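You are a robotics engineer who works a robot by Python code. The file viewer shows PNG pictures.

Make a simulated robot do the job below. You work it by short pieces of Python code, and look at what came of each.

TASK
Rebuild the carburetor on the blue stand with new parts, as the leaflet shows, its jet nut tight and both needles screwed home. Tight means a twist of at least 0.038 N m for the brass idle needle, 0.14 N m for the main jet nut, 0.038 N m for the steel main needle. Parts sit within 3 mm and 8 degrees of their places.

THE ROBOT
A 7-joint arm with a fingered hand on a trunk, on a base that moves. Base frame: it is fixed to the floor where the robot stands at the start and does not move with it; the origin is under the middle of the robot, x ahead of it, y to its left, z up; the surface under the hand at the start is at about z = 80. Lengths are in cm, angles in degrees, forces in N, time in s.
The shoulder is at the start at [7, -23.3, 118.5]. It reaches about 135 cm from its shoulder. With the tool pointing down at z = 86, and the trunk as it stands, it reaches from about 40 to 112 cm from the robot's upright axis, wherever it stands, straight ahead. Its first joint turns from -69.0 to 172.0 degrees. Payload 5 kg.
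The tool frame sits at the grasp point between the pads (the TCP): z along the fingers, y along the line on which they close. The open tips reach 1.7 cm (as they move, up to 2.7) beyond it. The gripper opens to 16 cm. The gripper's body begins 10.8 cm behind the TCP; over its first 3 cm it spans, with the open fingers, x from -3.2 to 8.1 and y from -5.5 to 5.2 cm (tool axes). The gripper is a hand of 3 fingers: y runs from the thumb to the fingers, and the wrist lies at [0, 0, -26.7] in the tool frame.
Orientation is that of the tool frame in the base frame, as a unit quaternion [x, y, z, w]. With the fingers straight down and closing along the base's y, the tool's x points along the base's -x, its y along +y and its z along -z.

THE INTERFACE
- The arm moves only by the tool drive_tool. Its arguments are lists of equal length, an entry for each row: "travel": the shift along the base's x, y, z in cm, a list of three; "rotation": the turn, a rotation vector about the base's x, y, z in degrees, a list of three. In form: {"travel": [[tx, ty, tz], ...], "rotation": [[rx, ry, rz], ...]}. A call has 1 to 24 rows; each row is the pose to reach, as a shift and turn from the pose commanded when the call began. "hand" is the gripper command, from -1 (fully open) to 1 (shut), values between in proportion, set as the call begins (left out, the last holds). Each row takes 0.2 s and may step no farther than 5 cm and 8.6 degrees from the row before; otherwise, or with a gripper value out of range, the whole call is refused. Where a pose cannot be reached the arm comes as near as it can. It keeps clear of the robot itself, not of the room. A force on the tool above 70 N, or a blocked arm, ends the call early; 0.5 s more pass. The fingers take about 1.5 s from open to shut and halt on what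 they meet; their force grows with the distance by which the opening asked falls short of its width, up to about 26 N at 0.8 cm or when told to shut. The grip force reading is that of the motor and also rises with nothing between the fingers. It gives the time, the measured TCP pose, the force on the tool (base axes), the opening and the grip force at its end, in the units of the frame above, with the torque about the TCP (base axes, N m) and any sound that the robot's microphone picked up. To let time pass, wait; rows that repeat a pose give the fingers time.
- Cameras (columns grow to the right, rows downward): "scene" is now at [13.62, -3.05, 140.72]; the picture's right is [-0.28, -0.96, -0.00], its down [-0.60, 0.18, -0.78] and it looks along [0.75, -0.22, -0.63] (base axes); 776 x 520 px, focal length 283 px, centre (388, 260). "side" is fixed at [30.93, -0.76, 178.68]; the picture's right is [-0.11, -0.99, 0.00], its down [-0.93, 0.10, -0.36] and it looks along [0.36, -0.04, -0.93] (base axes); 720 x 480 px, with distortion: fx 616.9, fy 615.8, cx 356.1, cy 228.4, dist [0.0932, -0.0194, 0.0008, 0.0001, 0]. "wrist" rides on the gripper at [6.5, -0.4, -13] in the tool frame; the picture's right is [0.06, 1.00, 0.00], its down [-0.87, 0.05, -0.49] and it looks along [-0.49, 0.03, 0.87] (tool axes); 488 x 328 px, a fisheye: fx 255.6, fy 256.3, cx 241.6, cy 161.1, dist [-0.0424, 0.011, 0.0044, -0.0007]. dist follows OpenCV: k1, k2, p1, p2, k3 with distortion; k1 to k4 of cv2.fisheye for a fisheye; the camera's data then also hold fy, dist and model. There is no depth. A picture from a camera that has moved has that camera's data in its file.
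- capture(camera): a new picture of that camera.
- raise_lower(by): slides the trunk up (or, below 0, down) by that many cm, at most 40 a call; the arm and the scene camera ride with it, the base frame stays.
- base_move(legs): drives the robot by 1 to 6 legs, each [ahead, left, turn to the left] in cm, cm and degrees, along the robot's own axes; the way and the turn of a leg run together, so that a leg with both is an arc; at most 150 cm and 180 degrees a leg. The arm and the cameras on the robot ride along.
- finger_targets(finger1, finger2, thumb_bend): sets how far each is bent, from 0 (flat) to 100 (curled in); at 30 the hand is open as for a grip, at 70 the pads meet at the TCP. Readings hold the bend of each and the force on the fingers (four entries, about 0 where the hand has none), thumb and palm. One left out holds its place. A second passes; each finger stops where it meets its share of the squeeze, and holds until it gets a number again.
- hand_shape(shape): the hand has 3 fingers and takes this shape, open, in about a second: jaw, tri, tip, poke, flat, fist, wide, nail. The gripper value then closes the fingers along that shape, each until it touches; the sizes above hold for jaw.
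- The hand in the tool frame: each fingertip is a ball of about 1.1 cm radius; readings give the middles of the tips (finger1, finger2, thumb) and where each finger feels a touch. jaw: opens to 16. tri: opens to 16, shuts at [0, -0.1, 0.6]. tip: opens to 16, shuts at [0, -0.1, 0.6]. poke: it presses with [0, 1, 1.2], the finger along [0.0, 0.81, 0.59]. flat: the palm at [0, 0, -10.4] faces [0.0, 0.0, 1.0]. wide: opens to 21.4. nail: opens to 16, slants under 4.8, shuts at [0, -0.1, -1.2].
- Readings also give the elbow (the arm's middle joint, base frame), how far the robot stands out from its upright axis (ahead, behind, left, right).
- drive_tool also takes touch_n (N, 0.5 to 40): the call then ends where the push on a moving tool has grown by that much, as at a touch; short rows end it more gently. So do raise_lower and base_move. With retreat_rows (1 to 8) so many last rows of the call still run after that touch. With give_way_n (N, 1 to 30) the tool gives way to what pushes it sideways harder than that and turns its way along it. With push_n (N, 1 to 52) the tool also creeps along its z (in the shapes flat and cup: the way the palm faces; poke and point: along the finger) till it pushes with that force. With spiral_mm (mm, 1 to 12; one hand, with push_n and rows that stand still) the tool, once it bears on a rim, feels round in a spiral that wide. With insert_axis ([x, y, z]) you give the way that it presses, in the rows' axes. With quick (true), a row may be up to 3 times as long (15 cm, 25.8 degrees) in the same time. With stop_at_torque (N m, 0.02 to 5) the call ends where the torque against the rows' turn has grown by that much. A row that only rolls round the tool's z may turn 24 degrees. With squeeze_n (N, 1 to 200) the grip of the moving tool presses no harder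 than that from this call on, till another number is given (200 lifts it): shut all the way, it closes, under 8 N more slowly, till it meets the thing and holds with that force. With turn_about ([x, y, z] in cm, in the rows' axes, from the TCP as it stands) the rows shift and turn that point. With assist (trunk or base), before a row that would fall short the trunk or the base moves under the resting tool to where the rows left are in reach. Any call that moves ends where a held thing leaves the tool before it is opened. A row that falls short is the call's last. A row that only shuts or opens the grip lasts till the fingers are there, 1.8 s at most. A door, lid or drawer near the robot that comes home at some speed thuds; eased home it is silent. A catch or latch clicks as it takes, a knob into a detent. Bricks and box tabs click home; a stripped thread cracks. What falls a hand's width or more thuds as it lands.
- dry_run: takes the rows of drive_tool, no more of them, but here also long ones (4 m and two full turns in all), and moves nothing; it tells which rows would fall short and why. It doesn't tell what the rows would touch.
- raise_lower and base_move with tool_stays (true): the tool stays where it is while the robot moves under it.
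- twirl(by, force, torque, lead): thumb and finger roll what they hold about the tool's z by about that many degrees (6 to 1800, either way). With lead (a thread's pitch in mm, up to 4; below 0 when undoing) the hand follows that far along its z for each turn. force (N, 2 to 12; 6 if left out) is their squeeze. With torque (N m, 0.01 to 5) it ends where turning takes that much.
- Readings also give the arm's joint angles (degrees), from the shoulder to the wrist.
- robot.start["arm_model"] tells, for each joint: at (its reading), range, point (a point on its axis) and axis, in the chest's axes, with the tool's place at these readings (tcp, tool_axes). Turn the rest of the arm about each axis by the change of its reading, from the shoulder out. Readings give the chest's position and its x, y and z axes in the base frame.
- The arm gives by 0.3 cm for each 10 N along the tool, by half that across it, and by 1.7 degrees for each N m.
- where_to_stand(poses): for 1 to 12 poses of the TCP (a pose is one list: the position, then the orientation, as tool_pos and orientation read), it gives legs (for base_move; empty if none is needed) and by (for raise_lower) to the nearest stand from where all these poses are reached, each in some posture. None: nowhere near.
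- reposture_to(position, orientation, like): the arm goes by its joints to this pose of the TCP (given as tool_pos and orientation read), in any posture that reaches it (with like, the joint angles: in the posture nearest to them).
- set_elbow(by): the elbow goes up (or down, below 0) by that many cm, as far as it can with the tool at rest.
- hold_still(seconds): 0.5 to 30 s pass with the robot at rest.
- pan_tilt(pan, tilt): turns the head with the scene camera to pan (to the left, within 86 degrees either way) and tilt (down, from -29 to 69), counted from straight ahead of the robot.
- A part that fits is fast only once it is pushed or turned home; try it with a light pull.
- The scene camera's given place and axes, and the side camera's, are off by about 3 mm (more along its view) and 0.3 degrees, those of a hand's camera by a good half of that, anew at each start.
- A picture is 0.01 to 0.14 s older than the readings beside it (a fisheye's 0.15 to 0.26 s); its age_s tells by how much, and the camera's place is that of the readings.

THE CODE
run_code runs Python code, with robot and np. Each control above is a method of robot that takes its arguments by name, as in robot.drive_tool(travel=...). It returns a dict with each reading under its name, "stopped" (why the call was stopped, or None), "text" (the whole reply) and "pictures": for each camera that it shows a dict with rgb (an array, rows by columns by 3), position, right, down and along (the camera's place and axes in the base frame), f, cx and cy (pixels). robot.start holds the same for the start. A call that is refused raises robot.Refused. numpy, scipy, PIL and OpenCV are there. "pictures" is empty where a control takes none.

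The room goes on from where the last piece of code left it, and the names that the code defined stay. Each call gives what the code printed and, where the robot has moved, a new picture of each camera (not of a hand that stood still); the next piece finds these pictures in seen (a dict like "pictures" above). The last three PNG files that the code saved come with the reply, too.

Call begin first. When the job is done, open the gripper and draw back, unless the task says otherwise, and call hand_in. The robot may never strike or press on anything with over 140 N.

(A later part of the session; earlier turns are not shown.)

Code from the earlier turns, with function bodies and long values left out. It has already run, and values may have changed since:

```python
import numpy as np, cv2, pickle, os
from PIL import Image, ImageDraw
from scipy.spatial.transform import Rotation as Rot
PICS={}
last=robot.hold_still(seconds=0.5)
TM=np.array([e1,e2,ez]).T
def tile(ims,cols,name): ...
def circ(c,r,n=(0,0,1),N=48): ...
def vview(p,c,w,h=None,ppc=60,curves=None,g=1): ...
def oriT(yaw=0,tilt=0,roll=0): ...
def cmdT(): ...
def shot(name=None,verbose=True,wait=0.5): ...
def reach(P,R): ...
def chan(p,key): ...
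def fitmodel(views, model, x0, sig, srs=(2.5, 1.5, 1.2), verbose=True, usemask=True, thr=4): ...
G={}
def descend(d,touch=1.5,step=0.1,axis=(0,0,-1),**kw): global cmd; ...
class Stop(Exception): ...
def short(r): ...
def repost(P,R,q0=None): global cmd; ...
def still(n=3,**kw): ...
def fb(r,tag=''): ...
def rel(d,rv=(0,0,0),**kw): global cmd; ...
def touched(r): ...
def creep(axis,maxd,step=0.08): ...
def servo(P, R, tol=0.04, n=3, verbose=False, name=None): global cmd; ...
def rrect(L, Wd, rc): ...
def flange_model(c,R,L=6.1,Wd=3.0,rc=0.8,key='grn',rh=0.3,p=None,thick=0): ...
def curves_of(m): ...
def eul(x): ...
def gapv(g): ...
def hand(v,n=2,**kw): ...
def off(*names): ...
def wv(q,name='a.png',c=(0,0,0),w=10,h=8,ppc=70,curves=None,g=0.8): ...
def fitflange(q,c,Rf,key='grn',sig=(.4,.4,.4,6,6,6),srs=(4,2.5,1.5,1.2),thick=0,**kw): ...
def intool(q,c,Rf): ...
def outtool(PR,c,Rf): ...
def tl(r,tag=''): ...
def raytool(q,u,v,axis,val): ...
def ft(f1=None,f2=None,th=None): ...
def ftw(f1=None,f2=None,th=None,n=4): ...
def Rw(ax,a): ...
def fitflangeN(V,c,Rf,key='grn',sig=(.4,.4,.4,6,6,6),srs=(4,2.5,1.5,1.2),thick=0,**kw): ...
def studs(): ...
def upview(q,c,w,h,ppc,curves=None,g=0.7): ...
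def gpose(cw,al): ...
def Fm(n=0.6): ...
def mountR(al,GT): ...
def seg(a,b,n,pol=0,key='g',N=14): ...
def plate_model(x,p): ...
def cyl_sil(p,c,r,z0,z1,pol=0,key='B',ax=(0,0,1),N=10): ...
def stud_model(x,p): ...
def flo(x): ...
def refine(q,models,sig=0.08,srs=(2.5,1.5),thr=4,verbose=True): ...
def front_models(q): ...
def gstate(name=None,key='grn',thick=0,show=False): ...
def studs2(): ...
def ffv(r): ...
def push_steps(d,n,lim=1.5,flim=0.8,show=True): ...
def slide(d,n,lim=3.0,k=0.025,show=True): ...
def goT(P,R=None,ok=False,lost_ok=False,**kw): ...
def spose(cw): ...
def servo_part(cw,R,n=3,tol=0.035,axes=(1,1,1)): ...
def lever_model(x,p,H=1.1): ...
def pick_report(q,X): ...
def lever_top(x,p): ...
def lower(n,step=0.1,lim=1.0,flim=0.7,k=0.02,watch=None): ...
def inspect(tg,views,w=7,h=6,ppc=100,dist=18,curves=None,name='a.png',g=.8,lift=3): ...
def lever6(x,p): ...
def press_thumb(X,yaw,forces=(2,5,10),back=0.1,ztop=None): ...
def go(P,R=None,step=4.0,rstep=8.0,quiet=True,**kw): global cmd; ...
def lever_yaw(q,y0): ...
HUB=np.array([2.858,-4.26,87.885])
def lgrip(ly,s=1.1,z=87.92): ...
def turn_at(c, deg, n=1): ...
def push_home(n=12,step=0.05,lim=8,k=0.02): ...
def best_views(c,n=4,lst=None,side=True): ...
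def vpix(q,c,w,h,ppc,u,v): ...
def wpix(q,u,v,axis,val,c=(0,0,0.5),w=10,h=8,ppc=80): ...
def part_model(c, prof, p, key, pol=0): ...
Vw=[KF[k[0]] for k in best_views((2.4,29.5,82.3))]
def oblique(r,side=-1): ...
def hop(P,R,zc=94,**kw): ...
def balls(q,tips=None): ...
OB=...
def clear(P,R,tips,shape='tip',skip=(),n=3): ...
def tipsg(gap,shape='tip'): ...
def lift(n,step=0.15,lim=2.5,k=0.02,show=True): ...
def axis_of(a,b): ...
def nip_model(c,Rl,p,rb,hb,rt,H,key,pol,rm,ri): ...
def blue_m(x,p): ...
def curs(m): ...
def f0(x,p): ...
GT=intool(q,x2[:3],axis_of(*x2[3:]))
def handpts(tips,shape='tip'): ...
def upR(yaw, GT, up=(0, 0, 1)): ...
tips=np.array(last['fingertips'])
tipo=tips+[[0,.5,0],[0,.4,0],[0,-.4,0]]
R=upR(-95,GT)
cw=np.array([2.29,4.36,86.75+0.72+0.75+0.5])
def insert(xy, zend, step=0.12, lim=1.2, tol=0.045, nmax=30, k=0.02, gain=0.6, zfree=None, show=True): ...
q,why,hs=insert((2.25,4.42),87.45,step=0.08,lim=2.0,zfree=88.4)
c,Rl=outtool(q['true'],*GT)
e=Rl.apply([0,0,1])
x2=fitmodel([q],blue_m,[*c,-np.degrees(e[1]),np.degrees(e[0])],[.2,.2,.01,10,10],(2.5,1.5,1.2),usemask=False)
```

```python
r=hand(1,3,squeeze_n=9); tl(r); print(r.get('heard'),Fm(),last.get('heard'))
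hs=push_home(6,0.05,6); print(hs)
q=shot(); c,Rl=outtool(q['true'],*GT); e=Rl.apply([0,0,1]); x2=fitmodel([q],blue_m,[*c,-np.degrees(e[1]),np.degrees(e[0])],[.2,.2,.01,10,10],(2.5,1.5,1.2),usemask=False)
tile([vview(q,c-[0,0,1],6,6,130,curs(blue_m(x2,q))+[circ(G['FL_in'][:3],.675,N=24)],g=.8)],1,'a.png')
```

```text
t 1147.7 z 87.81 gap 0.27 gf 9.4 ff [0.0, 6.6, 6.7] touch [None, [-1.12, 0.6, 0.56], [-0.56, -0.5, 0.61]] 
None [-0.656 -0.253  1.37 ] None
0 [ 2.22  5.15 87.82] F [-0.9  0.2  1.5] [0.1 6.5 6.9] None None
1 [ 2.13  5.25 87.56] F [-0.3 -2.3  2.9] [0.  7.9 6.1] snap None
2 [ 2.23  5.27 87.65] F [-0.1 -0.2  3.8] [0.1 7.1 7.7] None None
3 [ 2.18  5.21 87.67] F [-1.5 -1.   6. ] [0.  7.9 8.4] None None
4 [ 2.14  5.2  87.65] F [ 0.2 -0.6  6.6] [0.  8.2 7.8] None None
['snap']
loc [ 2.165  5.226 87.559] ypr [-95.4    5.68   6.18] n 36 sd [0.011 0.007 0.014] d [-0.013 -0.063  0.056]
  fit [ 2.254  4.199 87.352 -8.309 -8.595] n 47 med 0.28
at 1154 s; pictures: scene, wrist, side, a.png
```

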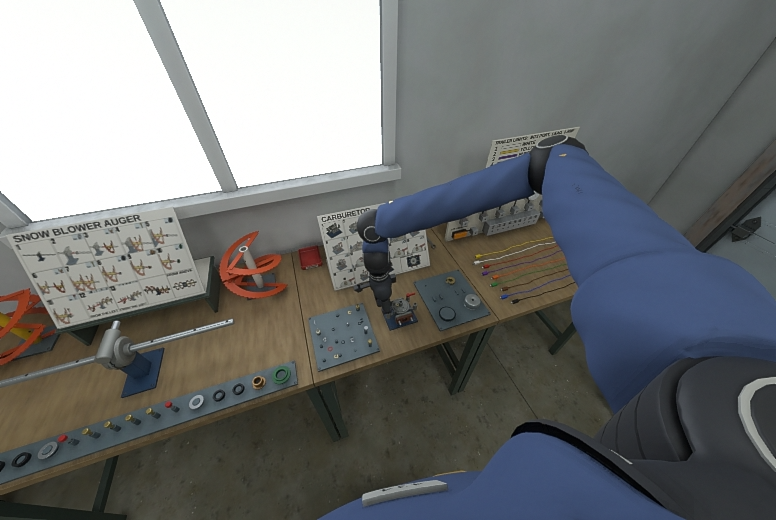

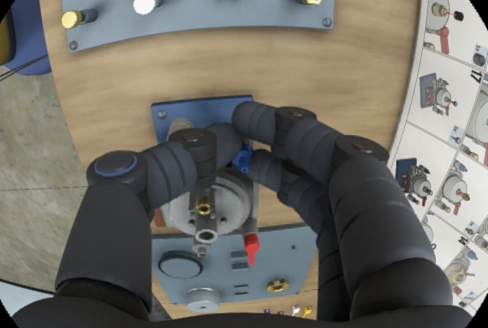

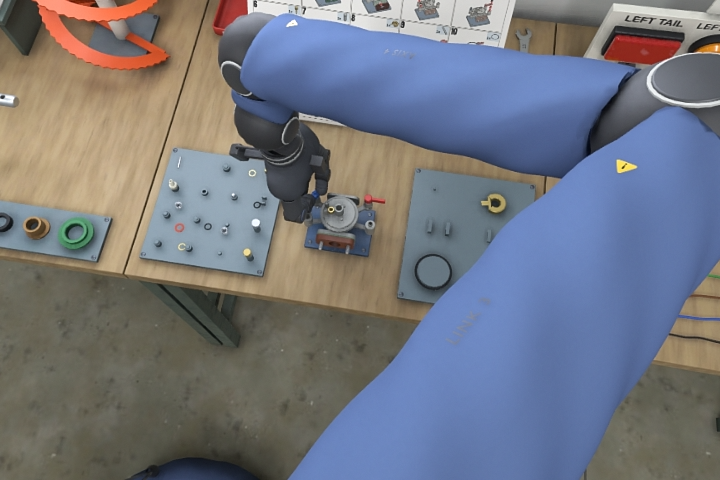

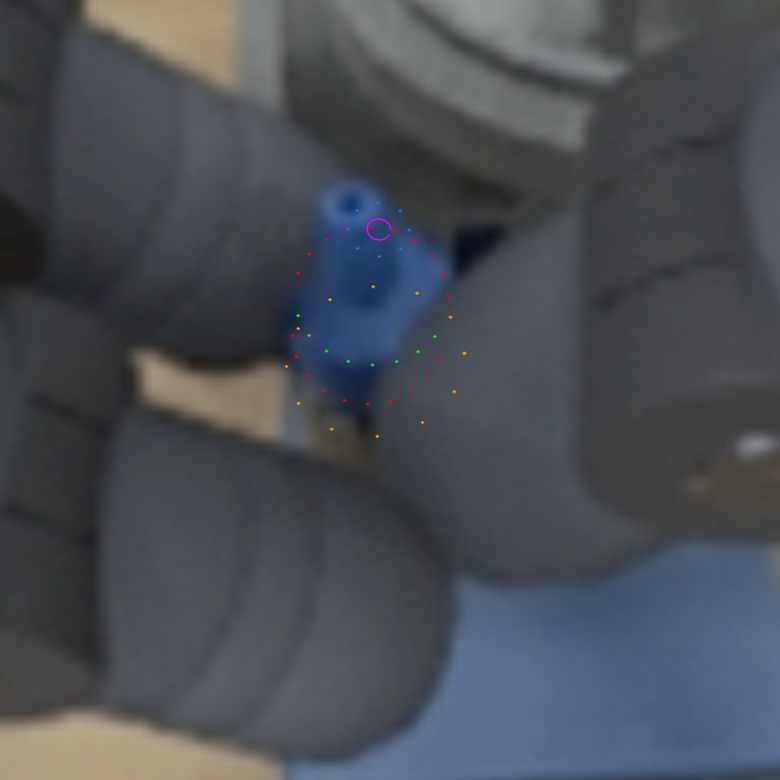

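```python
r=rel((0,0,0.15)); r=hand(gapv(1.3),4,squeeze_n=4); tl(r); print(r.get('heard'),Fm())
r=goT(cmdT()[0]+[0,0,3],step=0.5,lost_ok=True); print(r.get('heard'))
goT(cmdT()[0]+[0,0,3]); hand(gapv(9),4)
OB['FLn']=(2.29,4.36,.57,87.5); OB['FLb']=(2.29,4.36,.27,88.5); off('bFL')
qs=inspect((2.3,4.4,87.5),[(-60,10),(0,15)],w=6,h=6,ppc=90,dist=19.5,curves=[circ([2.29,4.36,z],r_,N=24) for z,r_ in((86.75,.565),(87.47,.565),(88.47,.21))])
x=fitmodel(qs,blue_m,[2.29,4.36,87.47,0,0],[.2,.2,.2,10,10],(2.5,1.5,1.2))
x=fitmodel(qs,lever6,[*HUB,-90,0,0],[.05,.05,.1,8,5,5],(4,2.5,1.5))
```

```text
t 1156.1 z 87.59 gap 1.28 gf 0.1 ff [0.0, 0.0, 1.8] touch [None, None, [-0.08, -3.15, 0.41]] 
None [1.921 0.029 0.98 ]
None
  fit [ 2.265  4.353 87.593  0.609  1.534] n 136 med 0.29
  fit [  2.886  -4.417  87.879 -90.879   0.345   0.894] n 62 med 0.09
at 1169 s; pictures: scene, wrist, side, a.png
```

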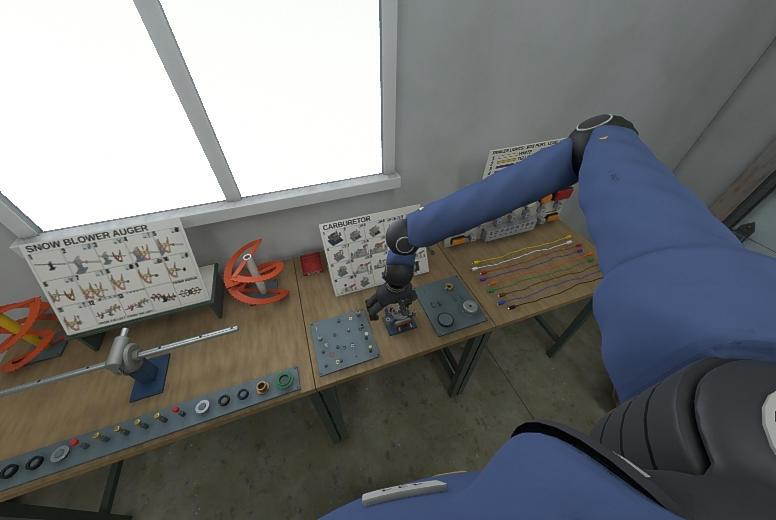

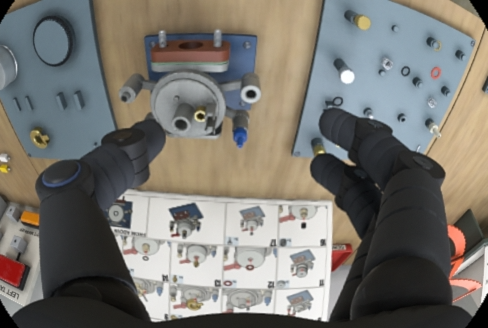

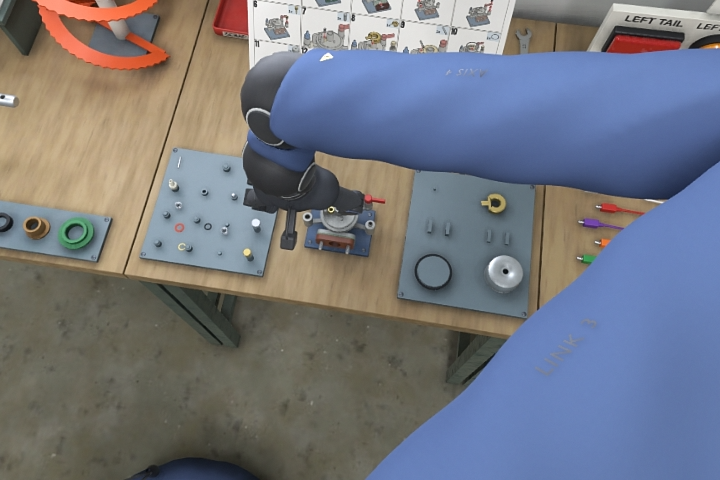

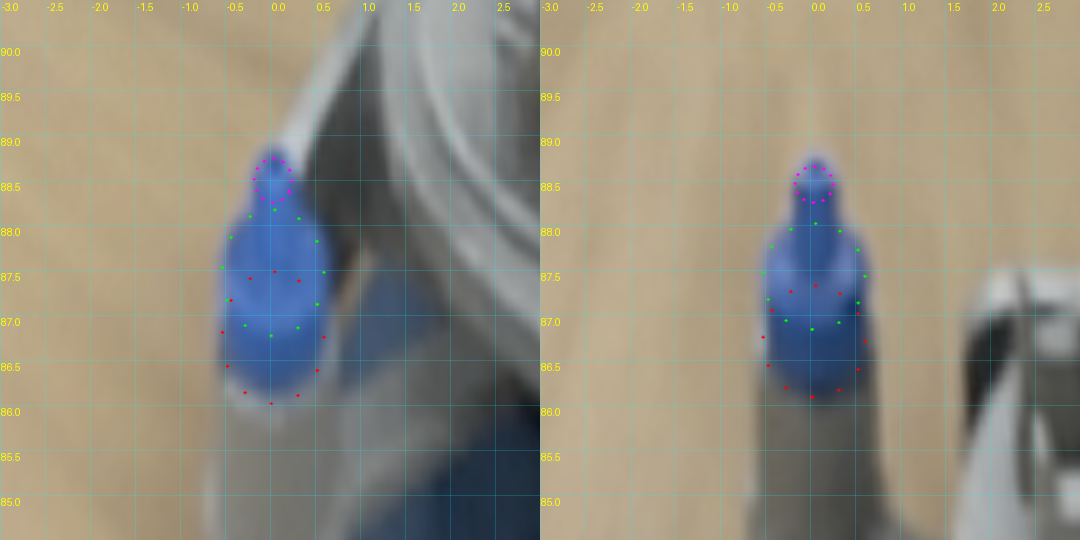

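```python
WH=np.array([2.313,29.365,82.55]); g,dy=oblique(0.65); g[1]+=0.09
for yw in(-90,-60,-30,0,30,60,90,120):
    R=oriT(yw); P=np.r_[(WH-R.apply(g))[:2],82.88]; print(yw,clear(P,R,tipsg(dy-2.2+0.9),skip=('white',)),reach(P,R)[1:])
for yw in(-90,-75,-60,-50,-40,-25):
    R=oriT(yw); P=np.r_[(np.array([-1.524,4.96,0])-R.apply(g))[:2],87.85]; print('NL',yw,clear(P,R,tipsg(dy-2.2+0.7),skip=('NL',)))
def white_m(x,p): return nip_model(x[:3],axis_of(x[3],x[4]),p,.65,.7,WD[1],WD[0],'yel',-1,.35,WD[2])
x0=fitmodel(Vw[4:],lambda x,p:nip_model(x[:3],Rot.identity(),p,.65,.7,x[4],x[3],'yel',-1,.35,x[5]),[2.313,29.365,82.55,1.33,.32,.14],[.05,.05,.2,.2,.05,.05],(2.5,1.5,1.2),usemask=False); WD=list(x0[3:]); WH=x0[:3]
```

```text
-90 [(0.94, 'spr1', 'th'), (1.06, 'p8', 'th'), (3.34, 'holdB', 'f2')] (np.True_, np.float64(10.3))
-60 [(-0.07, 'spr1', 'th'), (1.12, 'p8', 'th'), (3.08, 'p5', 'th')] (np.True_, np.float64(14.3))
-30 [(-0.11, 'spr1', 'th'), (2.18, 'p8', 'th'), (2.43, 'holdB', 'th')] (np.True_, np.float64(16.4))
0 [(0.84, 'spr1', 'th'), (1.3, 'holdB', 'th'), (1.96, 'p8', 'f1')] (np.True_, np.float64(17.2))
30 [(0.49, 'spr1', 'f1'), (0.85, 'p8', 'f1'), (1.3, 'holdB', 'th')] (np.True_, np.float64(17.4))
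60 [(-0.63, 'spr1', 'f1'), (0.71, 'p8', 'f1'), (2.19, 'holdB', 'th')] (np.True_, np.float64(17.5))
90 [(0.02, 'spr1', 'f1'), (1.21, 'p8', 'f2'), (1.96, 'holdB', 'f1')] (np.True_, np.float64(17.6))
120 [(0.15, 'spr1', 'f2'), (0.91, 'holdB', 'f1'), (1.33, 'p8', 'f2')] (np.True_, np.float64(17.7))
NL -90 [(-0.56, 'FLb', 'f2'), (-0.01, 'FLn', 'f2'), (0.24, 'rim', 'f2')]
NL -75 [(-0.35, 'FLb', 'f2'), (0.01, 'FLn', 'f2'), (0.37, 'FL', 'f2')]
NL -60 [(0.36, 'FLn', 'f2'), (0.4, 'FLb', 'f2'), (0.56, 'FL', 'f2')]
NL -50 [(0.5, 'spacer5', 'th'), (0.7, 'FLn', 'f2'), (0.76, 'FL', 'f2')]
NL -40 [(0.31, 'spacer5', 'th'), (0.85, 'rim', 'th'), (1.01, 'FL', 'f2')]
NL -25 [(0.2, 'spacer5', 'th'), (0.26, 'rim', 'th'), (0.68, 'plate', 'th')]
  fit [ 2.318 29.359 82.533  1.365  0.332  0.139] n 617 med 0.16
at 1169 s; pictures: none, as the robot has not moved
```

```python
hand(gapv(dy-2.2+0.9),3,squeeze_n=4)
R=oriT(0); P=np.r_[(WH-R.apply(g))[:2],82.9]
hop(P+[0,0,4],R); q=servo(P+[0,0,2.0],R,n=2,tol=0.05)
h=creep((0,0,-1),1.75,0.25); tl(last)
q=servo(P,R,n=4,tol=0.035); print(q['true'][0]-P,q['nf'],last['fingertips']); q0=q
r=hand(1,8,squeeze_n=4); tl(r); print(Fm(),last['fingertips'])
q=shot('w1'); GT=intool(q,WH,Rot.identity()); print(GT[0])
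if ffv(last)[1:].min()>1.0: lift(7,0.25)
def remeasure(q,model,sigz=.01,show=True,w=3.5):
    global GT
    c,Rl=outtool(q['true'],*GT); e=Rl.apply([0,0,1])
    x=fitmodel([q],model,[*c,-np.degrees(e[1]),np.degrees(e[0])],[.2,.2,sigz,10,10],(4,2.5,1.5,1.2),usemask=False)
    GT=intool(q,x[:3],axis_of(*x[3:])); print('  in tool',GT[0],GT[1].apply([0,0,1]))
    return vview(q,x[:3],w,w,600/w,curs(model(x,q)),g=.8)
q=shot('w2'); im=remeasure(q,white_m)
tile([vview(q0,WH,3.5,3.5,600/3.5,curs(white_m([*WH,0,0],q0)),g=.8),im],2,'a.png')
```

```text
t 1180.7 z 83.17 gap 1.67 gf 0.0 ff [0.1, 0.1, 0.0] touch None 
[ 0.012  0.072 -0.004] 23 [[1.52, 1.83, 0.6], [-1.45, 1.79, 0.78], [0.0, -2.02, 0.49]]
 t 1188.1 z 82.93 gap 0.24 gf 4.1 ff [0.0, 4.1, 3.6] touch [None, [-1.12, 0.55, 0.71], [-0.52, -0.55, 0.47]] 
[0.141 0.391 0.94 ] [[1.49, 0.89, 0.6], [-1.48, 1.21, 0.72], [-0.06, -1.45, 0.49]]
loc [ 1.564 29.345 82.912] ypr [ 0.29 -0.01 -0.26] n 21 sd [0.008 0.011 0.015] d [0.034 0.02  0.055]
[-0.754  0.012  0.379]
0 [ 1.63 29.27 83.25] F [0.2 0.8 0.2] [0.1 4.1 3.4] gap 0.24   
1 [ 1.44 29.35 83.25] F [ 0.6  1.2 -0.4] [0.1 4.3 3.3] gap 0.31   
2 [ 1.49 29.43 83.74] F [ 0.3 -0.3  0.5] [0.  3.8 3.7] gap 0.32   
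3 [ 1.53 29.34 83.9 ] F [0.2 0.5 0.1] [0.  3.6 3.7] gap 0.32   
4 [ 1.62 29.5  84.08] F [0.  0.  0.2] [0.1 3.7 3.8] gap 0.32   
5 [ 1.52 29.32 84.4 ] F [-0.2  0.2  0.1] [0.  3.6 3.7] gap 0.32   
6 [ 1.66 29.27 84.66] F [0.2 0.2 0. ] [0.  3.8 3.7] gap 0.32   
loc [ 1.633 29.323 84.635] ypr [ 0.27 -0.02 -0.26] n 22 sd [0.01  0.013 0.019] d [ 0.008 -0.042  0.006]
  fit [ 2.414 29.258 84.255 -0.067  0.339] n 59 med 0.19
  in tool [-0.781 -0.067  0.38 ] [-0.006 -0.003 -1.   ]
at 1198 s; pictures: scene, wrist, side, a.png
```

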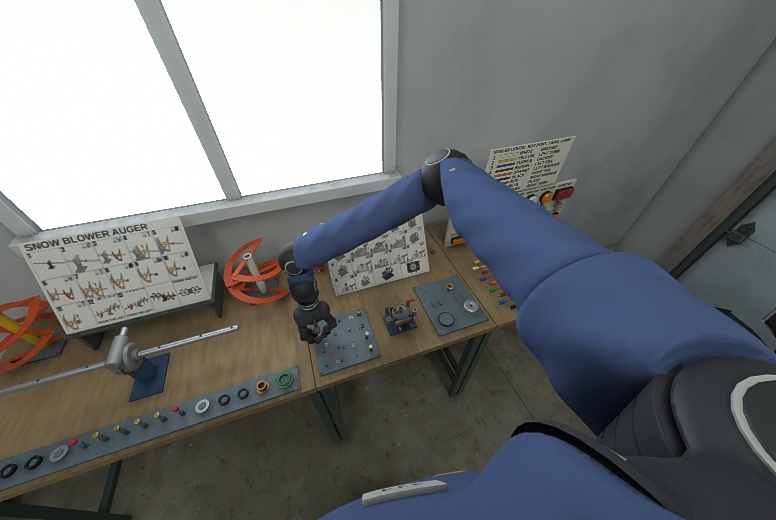

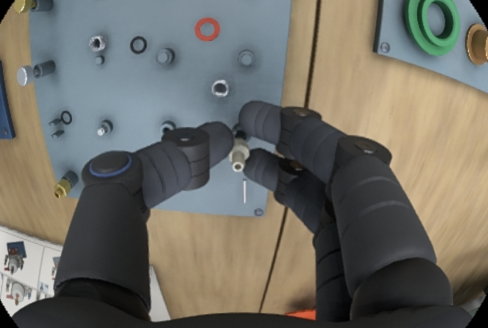

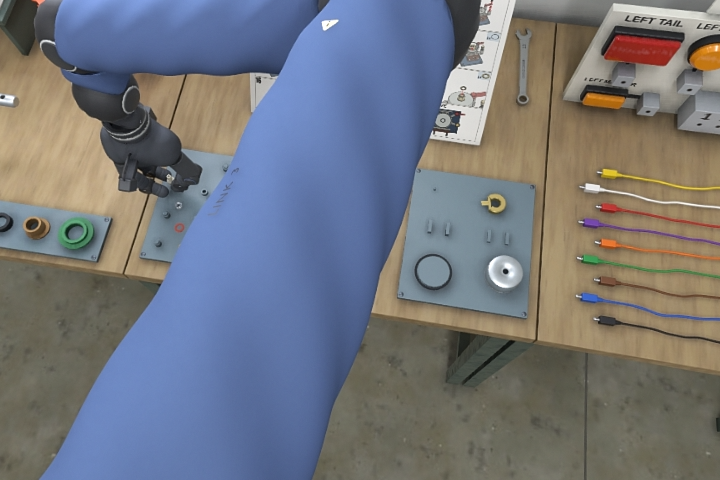

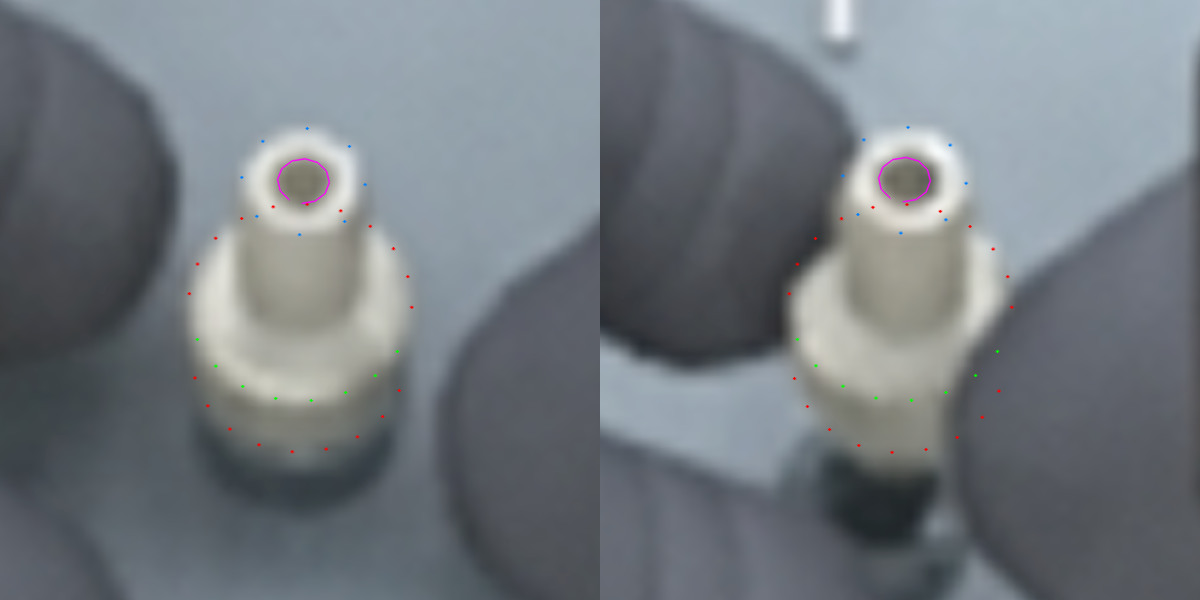

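```python
del OB['white'],OB['whiteb']; OB['holdW']=(2.313,29.365,.65,81.8); off('bNL')
R=upR(-47,GT); cw=np.array([-1.524,4.96,88.85])
goT(cmdT()[0]+[0,0,3],step=1.5); hop(cw+[0,0,2]-R.apply(GT[0]),R,zc=93,step=3,rstep=6)
q=servo_part(cw,R); im0=remeasure(q,white_m)
q,why,hs=insert(cw,87.45,step=0.1,lim=1.5,zfree=88.3); print(why,hs); tl(last)
c,Rl=outtool(q['true'],*GT)
tile([im0,vview(q,c-[0,0,.5],4,4,150,curs(white_m([*c,0,0],q))+[circ(G['NL_in'][:3],.775,N=24)],g=.8)],2,'a.png')
```

```text
part [-1.473  4.948 88.87 ] n 44
  part [-1.475  4.944 88.867] n 46
  part [-1.525  5.012 88.825] n 43
  part [-1.519  5.01  88.824] n 44
Traceback (most recent call last):
  File "code110", line 4, in <module>
    q=servo_part(cw,R); im0=remeasure(q,white_m)
                            ~~~~~~~~~^^^^^^^^^^^
  File "code109", line 12, in remeasure
    x=fitmodel([q],model,[*c,-np.degrees(e[1]),np.degrees(e[0])],[.2,.2,sigz,10,10],(4,2.5,1.5,1.2),usemask=False)
IndexError: index 16 is out of bounds for axis 0 with size 16
at 1206 s; pictures: scene, wrist, side
```

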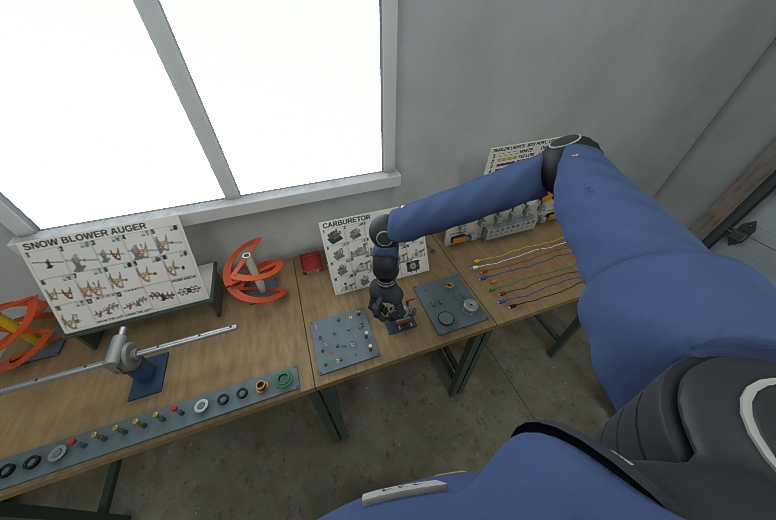

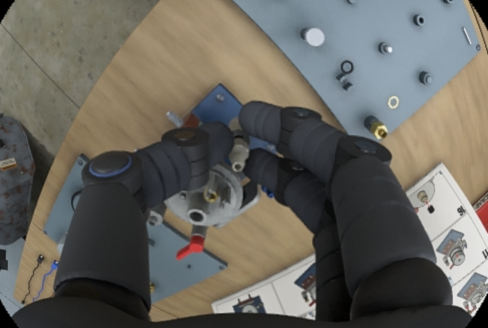

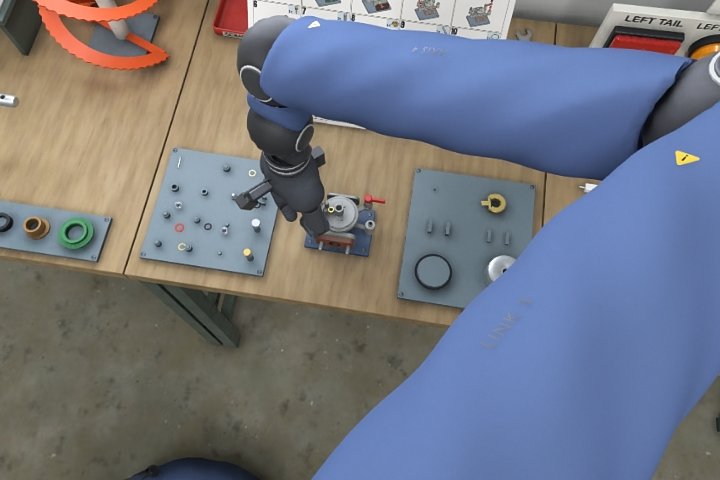

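```python
def arc(c,r,ax,p,a0,a1,N=14):
    # arc about axis ax; angle 0 faces the camera
    ax=np.array(ax,float); c=np.array(c,float); v=p['position']-c; v-=ax*(v@ax); v/=np.linalg.norm(v); s=np.cross(ax,v)
    t=np.radians(np.linspace(a0,a1,N)); Nn=np.cos(t)[:,None]*v+np.sin(t)[:,None]*s
    return c+r*Nn,Nn
def nip_model(c,Rl,p,rb,hb,rt,H,key,pol,rm,ri):
    ax=Rl.apply([0,0,1]); c=np.array(c,float)
    return [arc(c,rb,ax,p,85,275,22)+(pol,key),arc(c-ax*hb,rb,ax,p,-85,85,18)+(pol,key),arc(c,rb,ax,p,-70,70,16)+(-1,'g'),arc(c+ax*H,ri,ax,p,0,330,12)+(1,'g'),arc(c+ax*H,rt,ax,p,0,338,16)+(-1,'g')]
q=shot(); im0=remeasure(q,white_m)
q,why,hs=insert(cw,87.45,step=0.1,lim=1.5,zfree=88.3); print(why,hs); tl(last)
c,Rl=outtool(q['true'],*GT)
tile([im0,vview(q,c-[0,0,.5],4,4,150,curs(white_m([*c,0,0],q))+[circ(G['NL_in'][:3],.775,N=24)],g=.8)],2,'a.png')
```

```text
loc [-2.005  5.627 89.198] ypr [-46.81   0.37  -0.39] n 46 sd [0.009 0.007 0.011] d [ 0.019  0.005 -0.002]
  fit [-1.535  5.016 88.824 -0.106  0.124] n 50 med 0.14
  in tool [-0.765 -0.073  0.38 ] [-0.007 -0.004 -1.   ]
0 e [-0.04 -0.1 ] z 88.78 F [-0.1  0.3  0.1] [0.  3.7 3.7]   
1 e [ 0.01 -0.06] z 88.73 F [-0.3 -0.1  0.2] [0.1 3.6 3.7]   
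2 e [-0.01  0.03] z 88.63 F [ 0.3 -0.3 -0.2] [0.1 3.7 3.7]   
3 e [-0.06  0.02] z 88.52 F [ 0.   0.  -0.2] [0.  3.6 3.8]   
4 e [-0.02 -0.01] z 88.42 F [0.2 0.1 0.4] [0.1 3.8 3.8]   
5 e [0.02 0.02] z 88.37 F [ 0.2 -0.  -0. ] [0.1 3.7 3.7]   
6 e [-0.    0.03] z 88.24 F [ 0.6 -0.3  0.5] [0.  4.2 3.8]   
7 e [-0.04  0.07] z 88.22 F [ 0.6 -0.   0.8] [0.  4.5 3.9]   
8 e [-0.01 -0.01] z 88.04 F [ 0.6 -0.   0.1] [0.  4.6 4. ]   
9 e [ 0.03 -0.06] z 87.94 F [ 0.4  0.5 -0.1] [0.1 4.  4.2]   
10 e [0.04 0.03] z 87.85 F [ 0.3 -0.3 -0.3] [0.1 4.2 4.1]   
11 e [-0.02  0.01] z 87.72 F [1.6 0.2 0.5] [0.1 5.  3.5]   
12 e [0.03 0.03] z 87.61 F [ 0.3 -0.4  0.7] [0.  4.5 3.7]   
13 e [0.02 0.08] z 87.53 F [ 1.4 -0.8  2.2] [0.  5.7 3.5]   
force []
 t 1223.2 z 87.93 gap 0.38 gf 3.9 ff [0.0, 5.7, 3.5] touch [None, [-1.08, 0.51, 0.83], [-0.48, -0.67, 0.54]]
at 1223 s; pictures: scene, wrist, side, a.png
```

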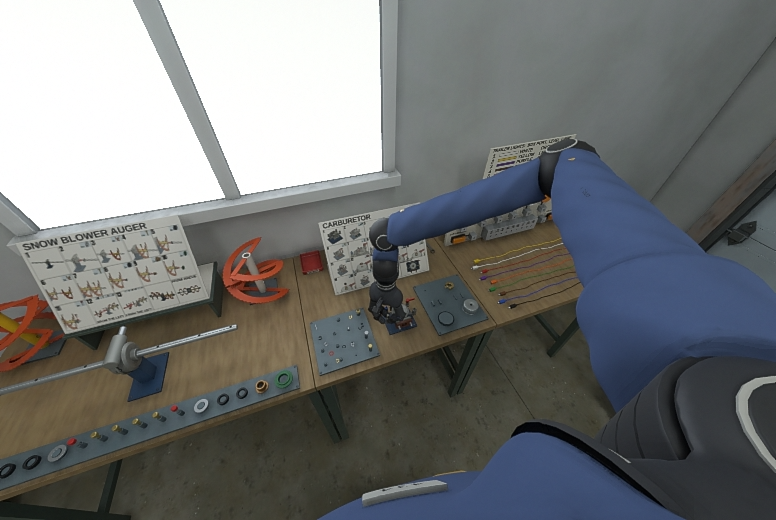

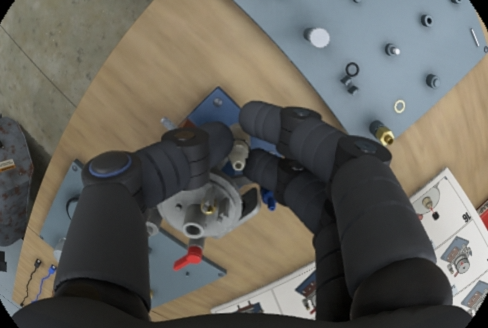

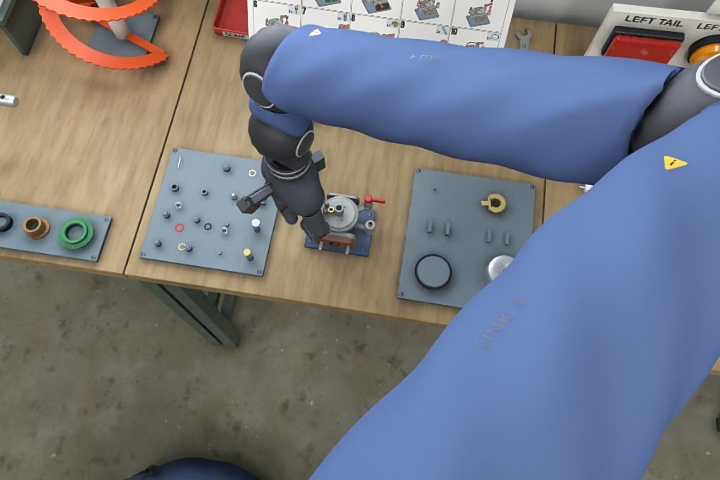

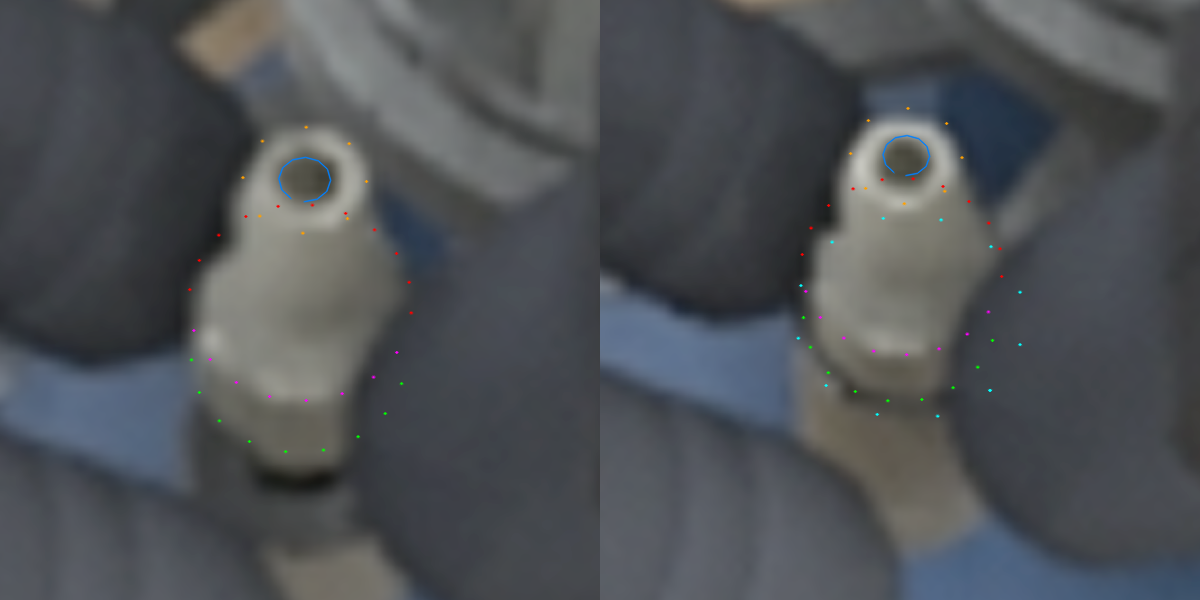

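```python
rel((0.04,-0.03,0)); r=hand(1,3,squeeze_n=8); tl(r); print(r.get('heard'),Fm(),last.get('heard'))
hs=push_home(8,0.05,5.5); print(hs)
if hs:
    r=rel((0,0,0.15)); r=hand(gapv(1.4),4,squeeze_n=4); tl(r); print(r.get('heard'),Fm())
    r=goT(cmdT()[0]+[0,0,3],step=0.5,lost_ok=True); print(r.get('heard'))
    goT(cmdT()[0]+[0,0,3]); hand(gapv(9),4)
    OB['NLn']=(-1.524,4.96,.66,87.6); OB['NLb']=(-1.524,4.96,.38,88.95); OB['FLn']=(2.29,4.36,.57,87.6); OB['FLb']=(2.29,4.36,.27,88.6)
    qs=inspect((-1.5,4.96,87.5),[(-70,10),(0,15)],w=6,h=6,ppc=90,dist=19.5,curves=[circ([-1.524,4.96,z],r_,N=24) for z,r_ in((86.75,.65),(87.55,.65),(88.92,.33))])
    x=fitmodel(qs,white_m,[-1.524,4.96,87.55,0,0],[.2,.2,.2,10,10],(2.5,1.5,1.2))
```

```text
t 1224.2 z 87.87 gap 0.23 gf 7.4 ff [0.0, 7.6, 6.6] touch [None, [-1.1, 0.51, 0.8], [-0.54, -0.61, 0.51]] 
None [ 0.501 -0.391  1.56 ] None
0 [-2.02  5.52 87.87] F [ 0.5 -0.1  1.7] [0.1 7.8 6.8] None None
1 [-2.02  5.52 87.87] F [ 0.6 -0.3  1.4] [0.1 7.8 6.8] None None
2 [-2.    5.62 87.83] F [-0.1 -0.2  2.3] [0.  7.6 7.9] None None
3 [-2.    5.62 87.83] F [-0.2 -0.1  2.6] [0.1 7.8 7.9] None None
4 [-1.96  5.57 87.89] F [-0.5  0.3  5.1] [0.1 8.  9. ] None None
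5 [-1.96  5.57 87.89] F [-0.6  0.8  5.2] [0.  8.1 9. ] None None
6 [-1.97  5.61 87.87] F [ 0.1 -1.2  6. ] [0.  9.  9.2] None None
[]
at 1231 s; pictures: scene, wrist, side
```

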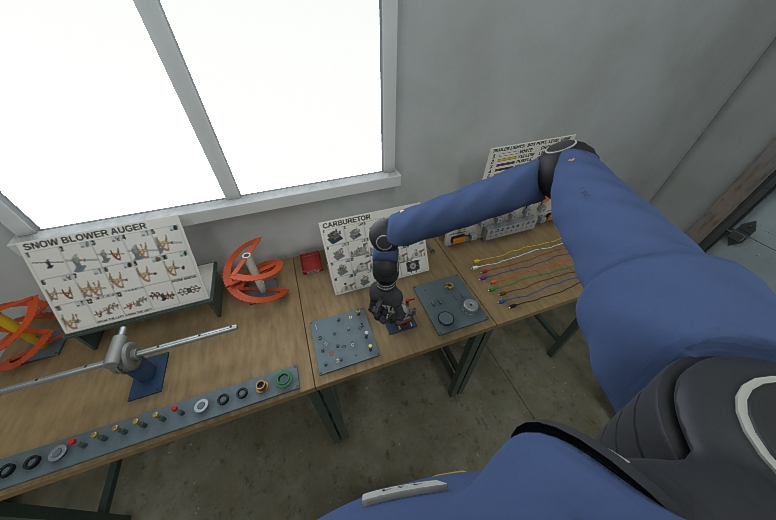

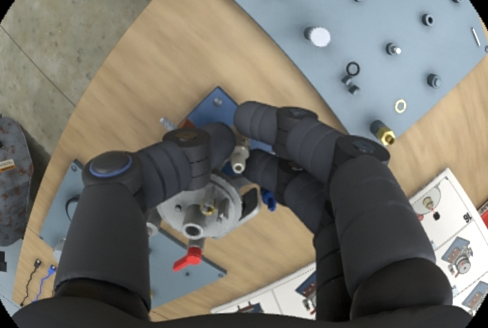

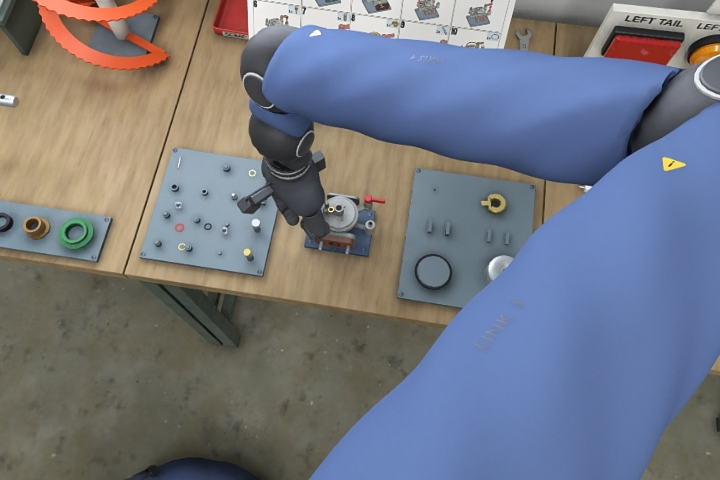

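```python
ims=[]
for k in ['L0','L1','L2','L3','L4','L5']:
    ims.append(np.array(Image.fromarray(PICS[k]['rgb'][::-1,::-1].copy())))
tile(ims,3,'b.png')
q=shot(); c,Rl=outtool(q['true'],*GT); print(c)
tile([vview(q,c-[0,0,.5],4,4,150,curs(white_m([-1.524,4.96,87.55,0,0],q))+[circ(G['NL_in'][:3],.775,N=24)],g=.8)],1,'a.png')
```

```text
loc [-1.934  5.618 87.774] ypr [-46.85   0.46  -0.39] n 44 sd [0.009 0.007 0.011] d [-0.009 -0.053  0.042]
[-1.464  5.006 87.4  ]
at 1232 s; pictures: scene, wrist, side, b.png, a.png
```

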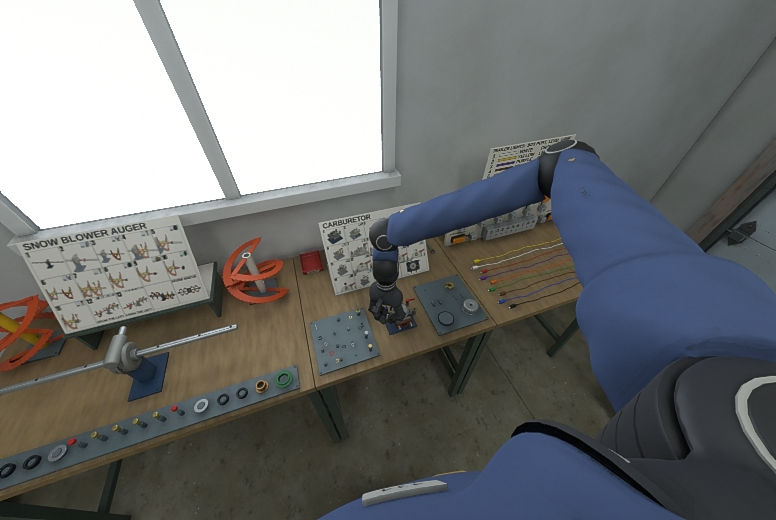

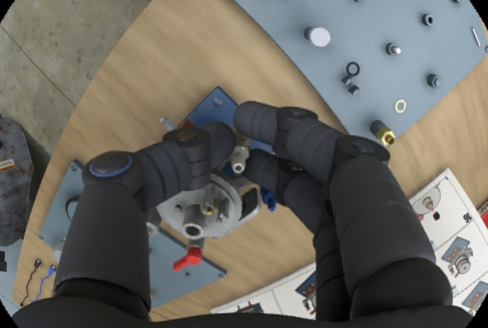

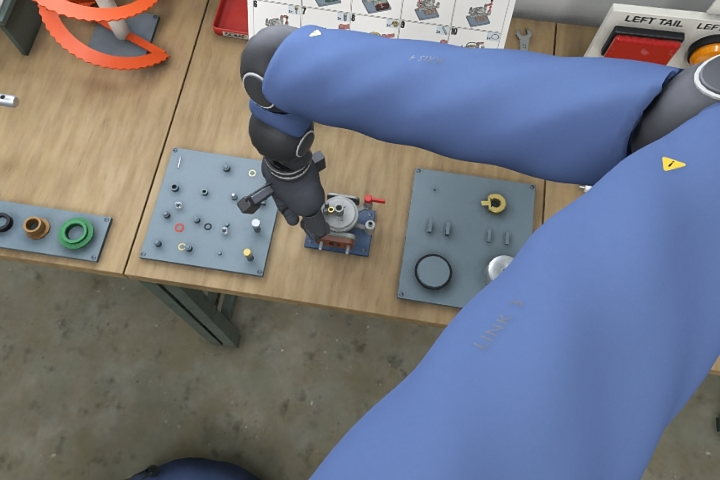

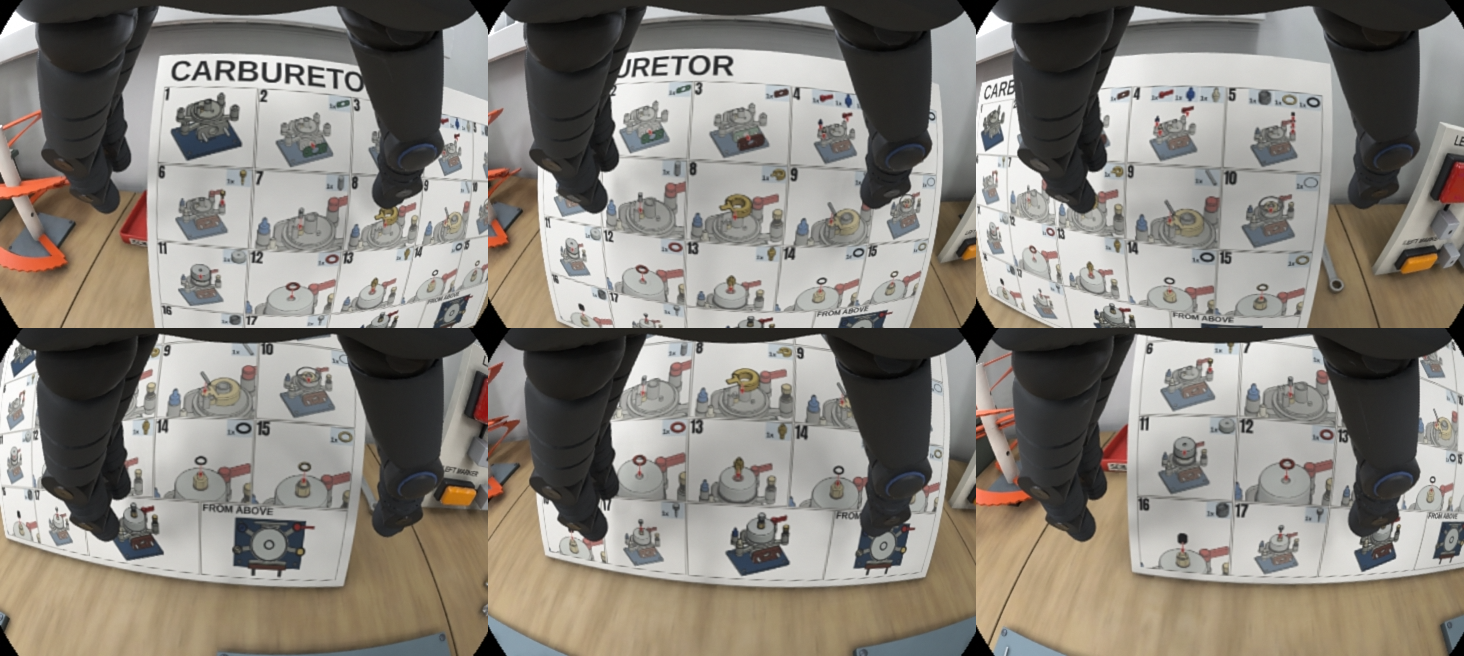

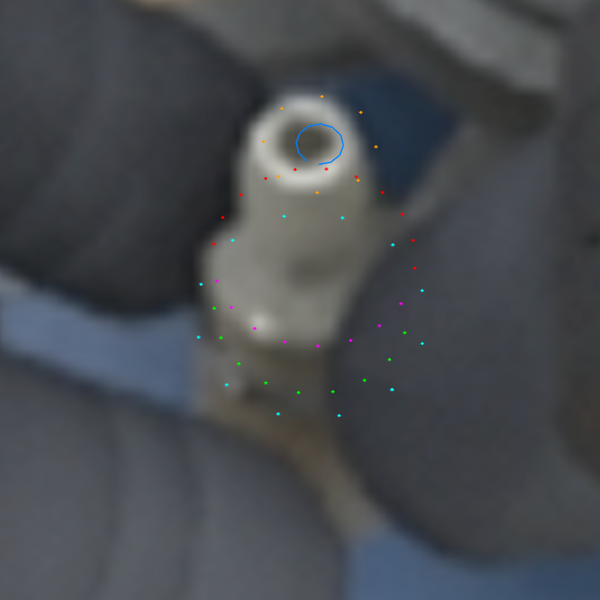

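```python
rel((-0.04,-0.05,0)); r=hand(1,3,squeeze_n=12); tl(r); print(r.get('heard'),Fm(),last.get('heard'))
hs=[]
for i in range(8):
    hs+=push_home(1,0.05,10); F=np.array(last['mean force'])@TM if 'mean force' in last else Fm()
    if hs or F[2]>10: break
print(hs)
q=shot(); c,Rl=outtool(q['true'],*GT); print(c)
tile([vview(q,c-[0,0,.5],4,4,150,curs(white_m([-1.524,4.96,87.55,0,0],q))+[circ(G['NL_in'][:3],.775,N=24)],g=.8)],1,'a.png')
```

```text
t 1232.5 z 87.87 gap 0.31 gf 11.8 ff [0.0, 11.8, 11.5] touch [None, [-1.01, 0.52, 0.7], [-0.48, -0.71, 0.6]] 
None [ 0.63  -0.937  6.75 ] None
0 [-2.01  5.56 87.87] F [ 0.8 -0.7  7. ] [ 0.  11.8 11.6] None None
0 [-2.14  5.51 87.77] F [ 1.3 -0.2  8.1] [ 0.  12.5 12.1] None None
0 [-2.14  5.51 87.77] F [ 1.  -0.5  8.1] [ 0.1 12.6 12.1] None None
0 [-2.11  5.5  87.76] F [-0.8  0.5  8.2] [ 0.1 11.7 13.4] None None
0 [-2.1   5.53 87.73] F [-2.  -0.5 10.9] [ 0.  12.1 15.9] None None
[]
loc [-1.948  5.579 87.71 ] ypr [-46.85   0.48  -0.45] n 41 sd [0.009 0.007 0.011] d [0.082 0.013 0.073]
[-1.478  4.966 87.337]
at 1240 s; pictures: scene, wrist, side, a.png
```

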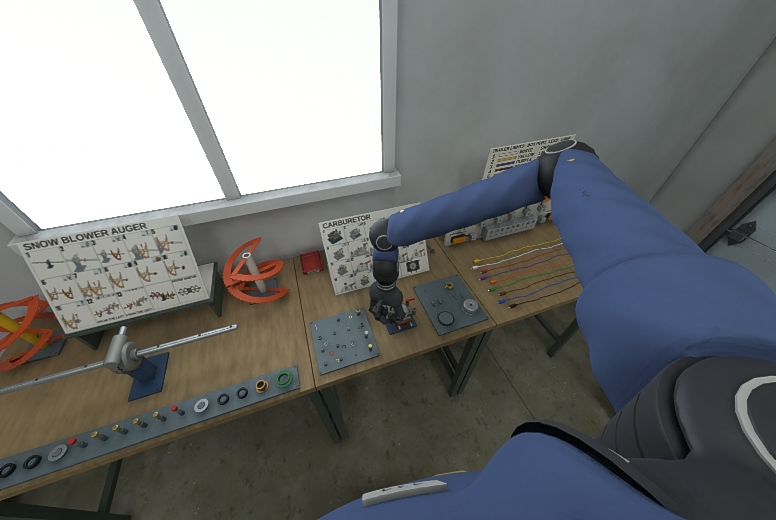

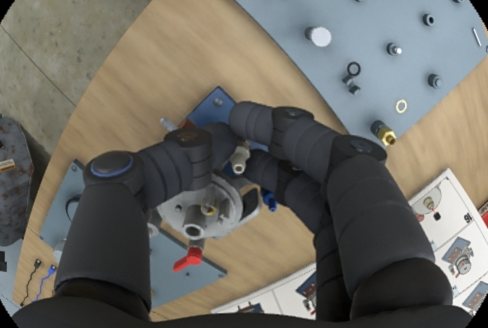

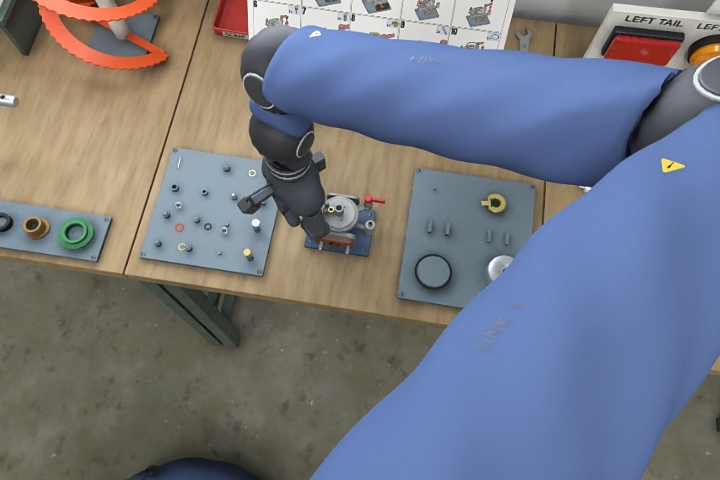

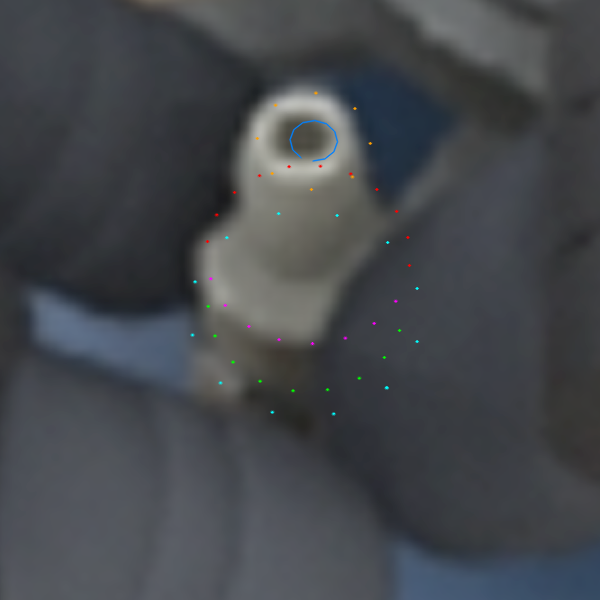

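```python
HEARD=[]
def call(name,**kw):
    global last
    r=getattr(robot,name)(**kw)
    if 'tool_pos' in r: last=r
    if r.get('heard'): HEARD.append((r.get('time'),r['heard'])); print('  ** heard',r['heard'],'at',r.get('time'))
    return r
def cap(name=None,cam='wrist',wait=0):
    if wait: call('hold_still',seconds=wait)
    r=robot.capture(camera=cam); p=dict(r['pictures'][cam]); p['tool']=(np.array(last['tool_pos']),np.array(last['orientation']))
    if r.get('heard'): HEARD.append((r.get('time'),r['heard'])); print('  ** heard',r['heard'],'at',r.get('time'))
    if name: PICS[name]=p
    return p
def light_pull(lim=1.6,n=20,step=0.04):
    z0=None
    for i in range(n):
        r=rel((0,0,step)); F=Fm(0.7); q=shot(verbose=False,wait=0); z=q['true'][0][2]
        print(i,'z',z.round(2),'F',F.round(1))
        if F[2]<-lim: return True
        if abs(F[2])<0.6 and z0 is None: z0=z
        if z0 is not None and z>z0+0.3: return False
rel((0,0,0.2)); hand(1,3,squeeze_n=7)
print('fast:',light_pull())
```

```text
0 z 87.73 F [-0.8  0.6  8. ]
1 z 87.76 F [-0.5  0.9  5. ]
2 z 87.76 F [-0.3  1.1  5.3]
3 z 87.76 F [-0.7  0.3  5. ]
4 z 87.76 F [-0.7  0.1  4.6]
5 z 87.81 F [-0.2  1.1  2.7]
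6 z 87.8 F [-0.   0.6  2.5]
7 z 87.8 F [0.  0.8 3.1]
8 z 87.83 F [ 1.1 -0.6  2.4]
9 z 87.84 F [ 1.7 -0.7  2.2]
10 z 87.92 F [ 0.8 -0.5  0.7]
11 z 87.98 F [0.2 0.1 0.3]
12 z 87.98 F [0.2 0.2 0.2]
13 z 87.98 F [0.3 0.2 0.3]
14 z 87.98 F [ 0.6  0.5 -0. ]
15 z 88.03 F [ 0.3 -0.3 -0.2]
16 z 88.04 F [ 0.  -0.3 -0. ]
17 z 88.2 F [-0.1 -0.  -0. ]
18 z 88.19 F [ 0.4 -0.4 -0.2]
19 z 88.19 F [ 0.  -0.   0.2]
fast: None
at 1263 s; pictures: scene, wrist, side
```

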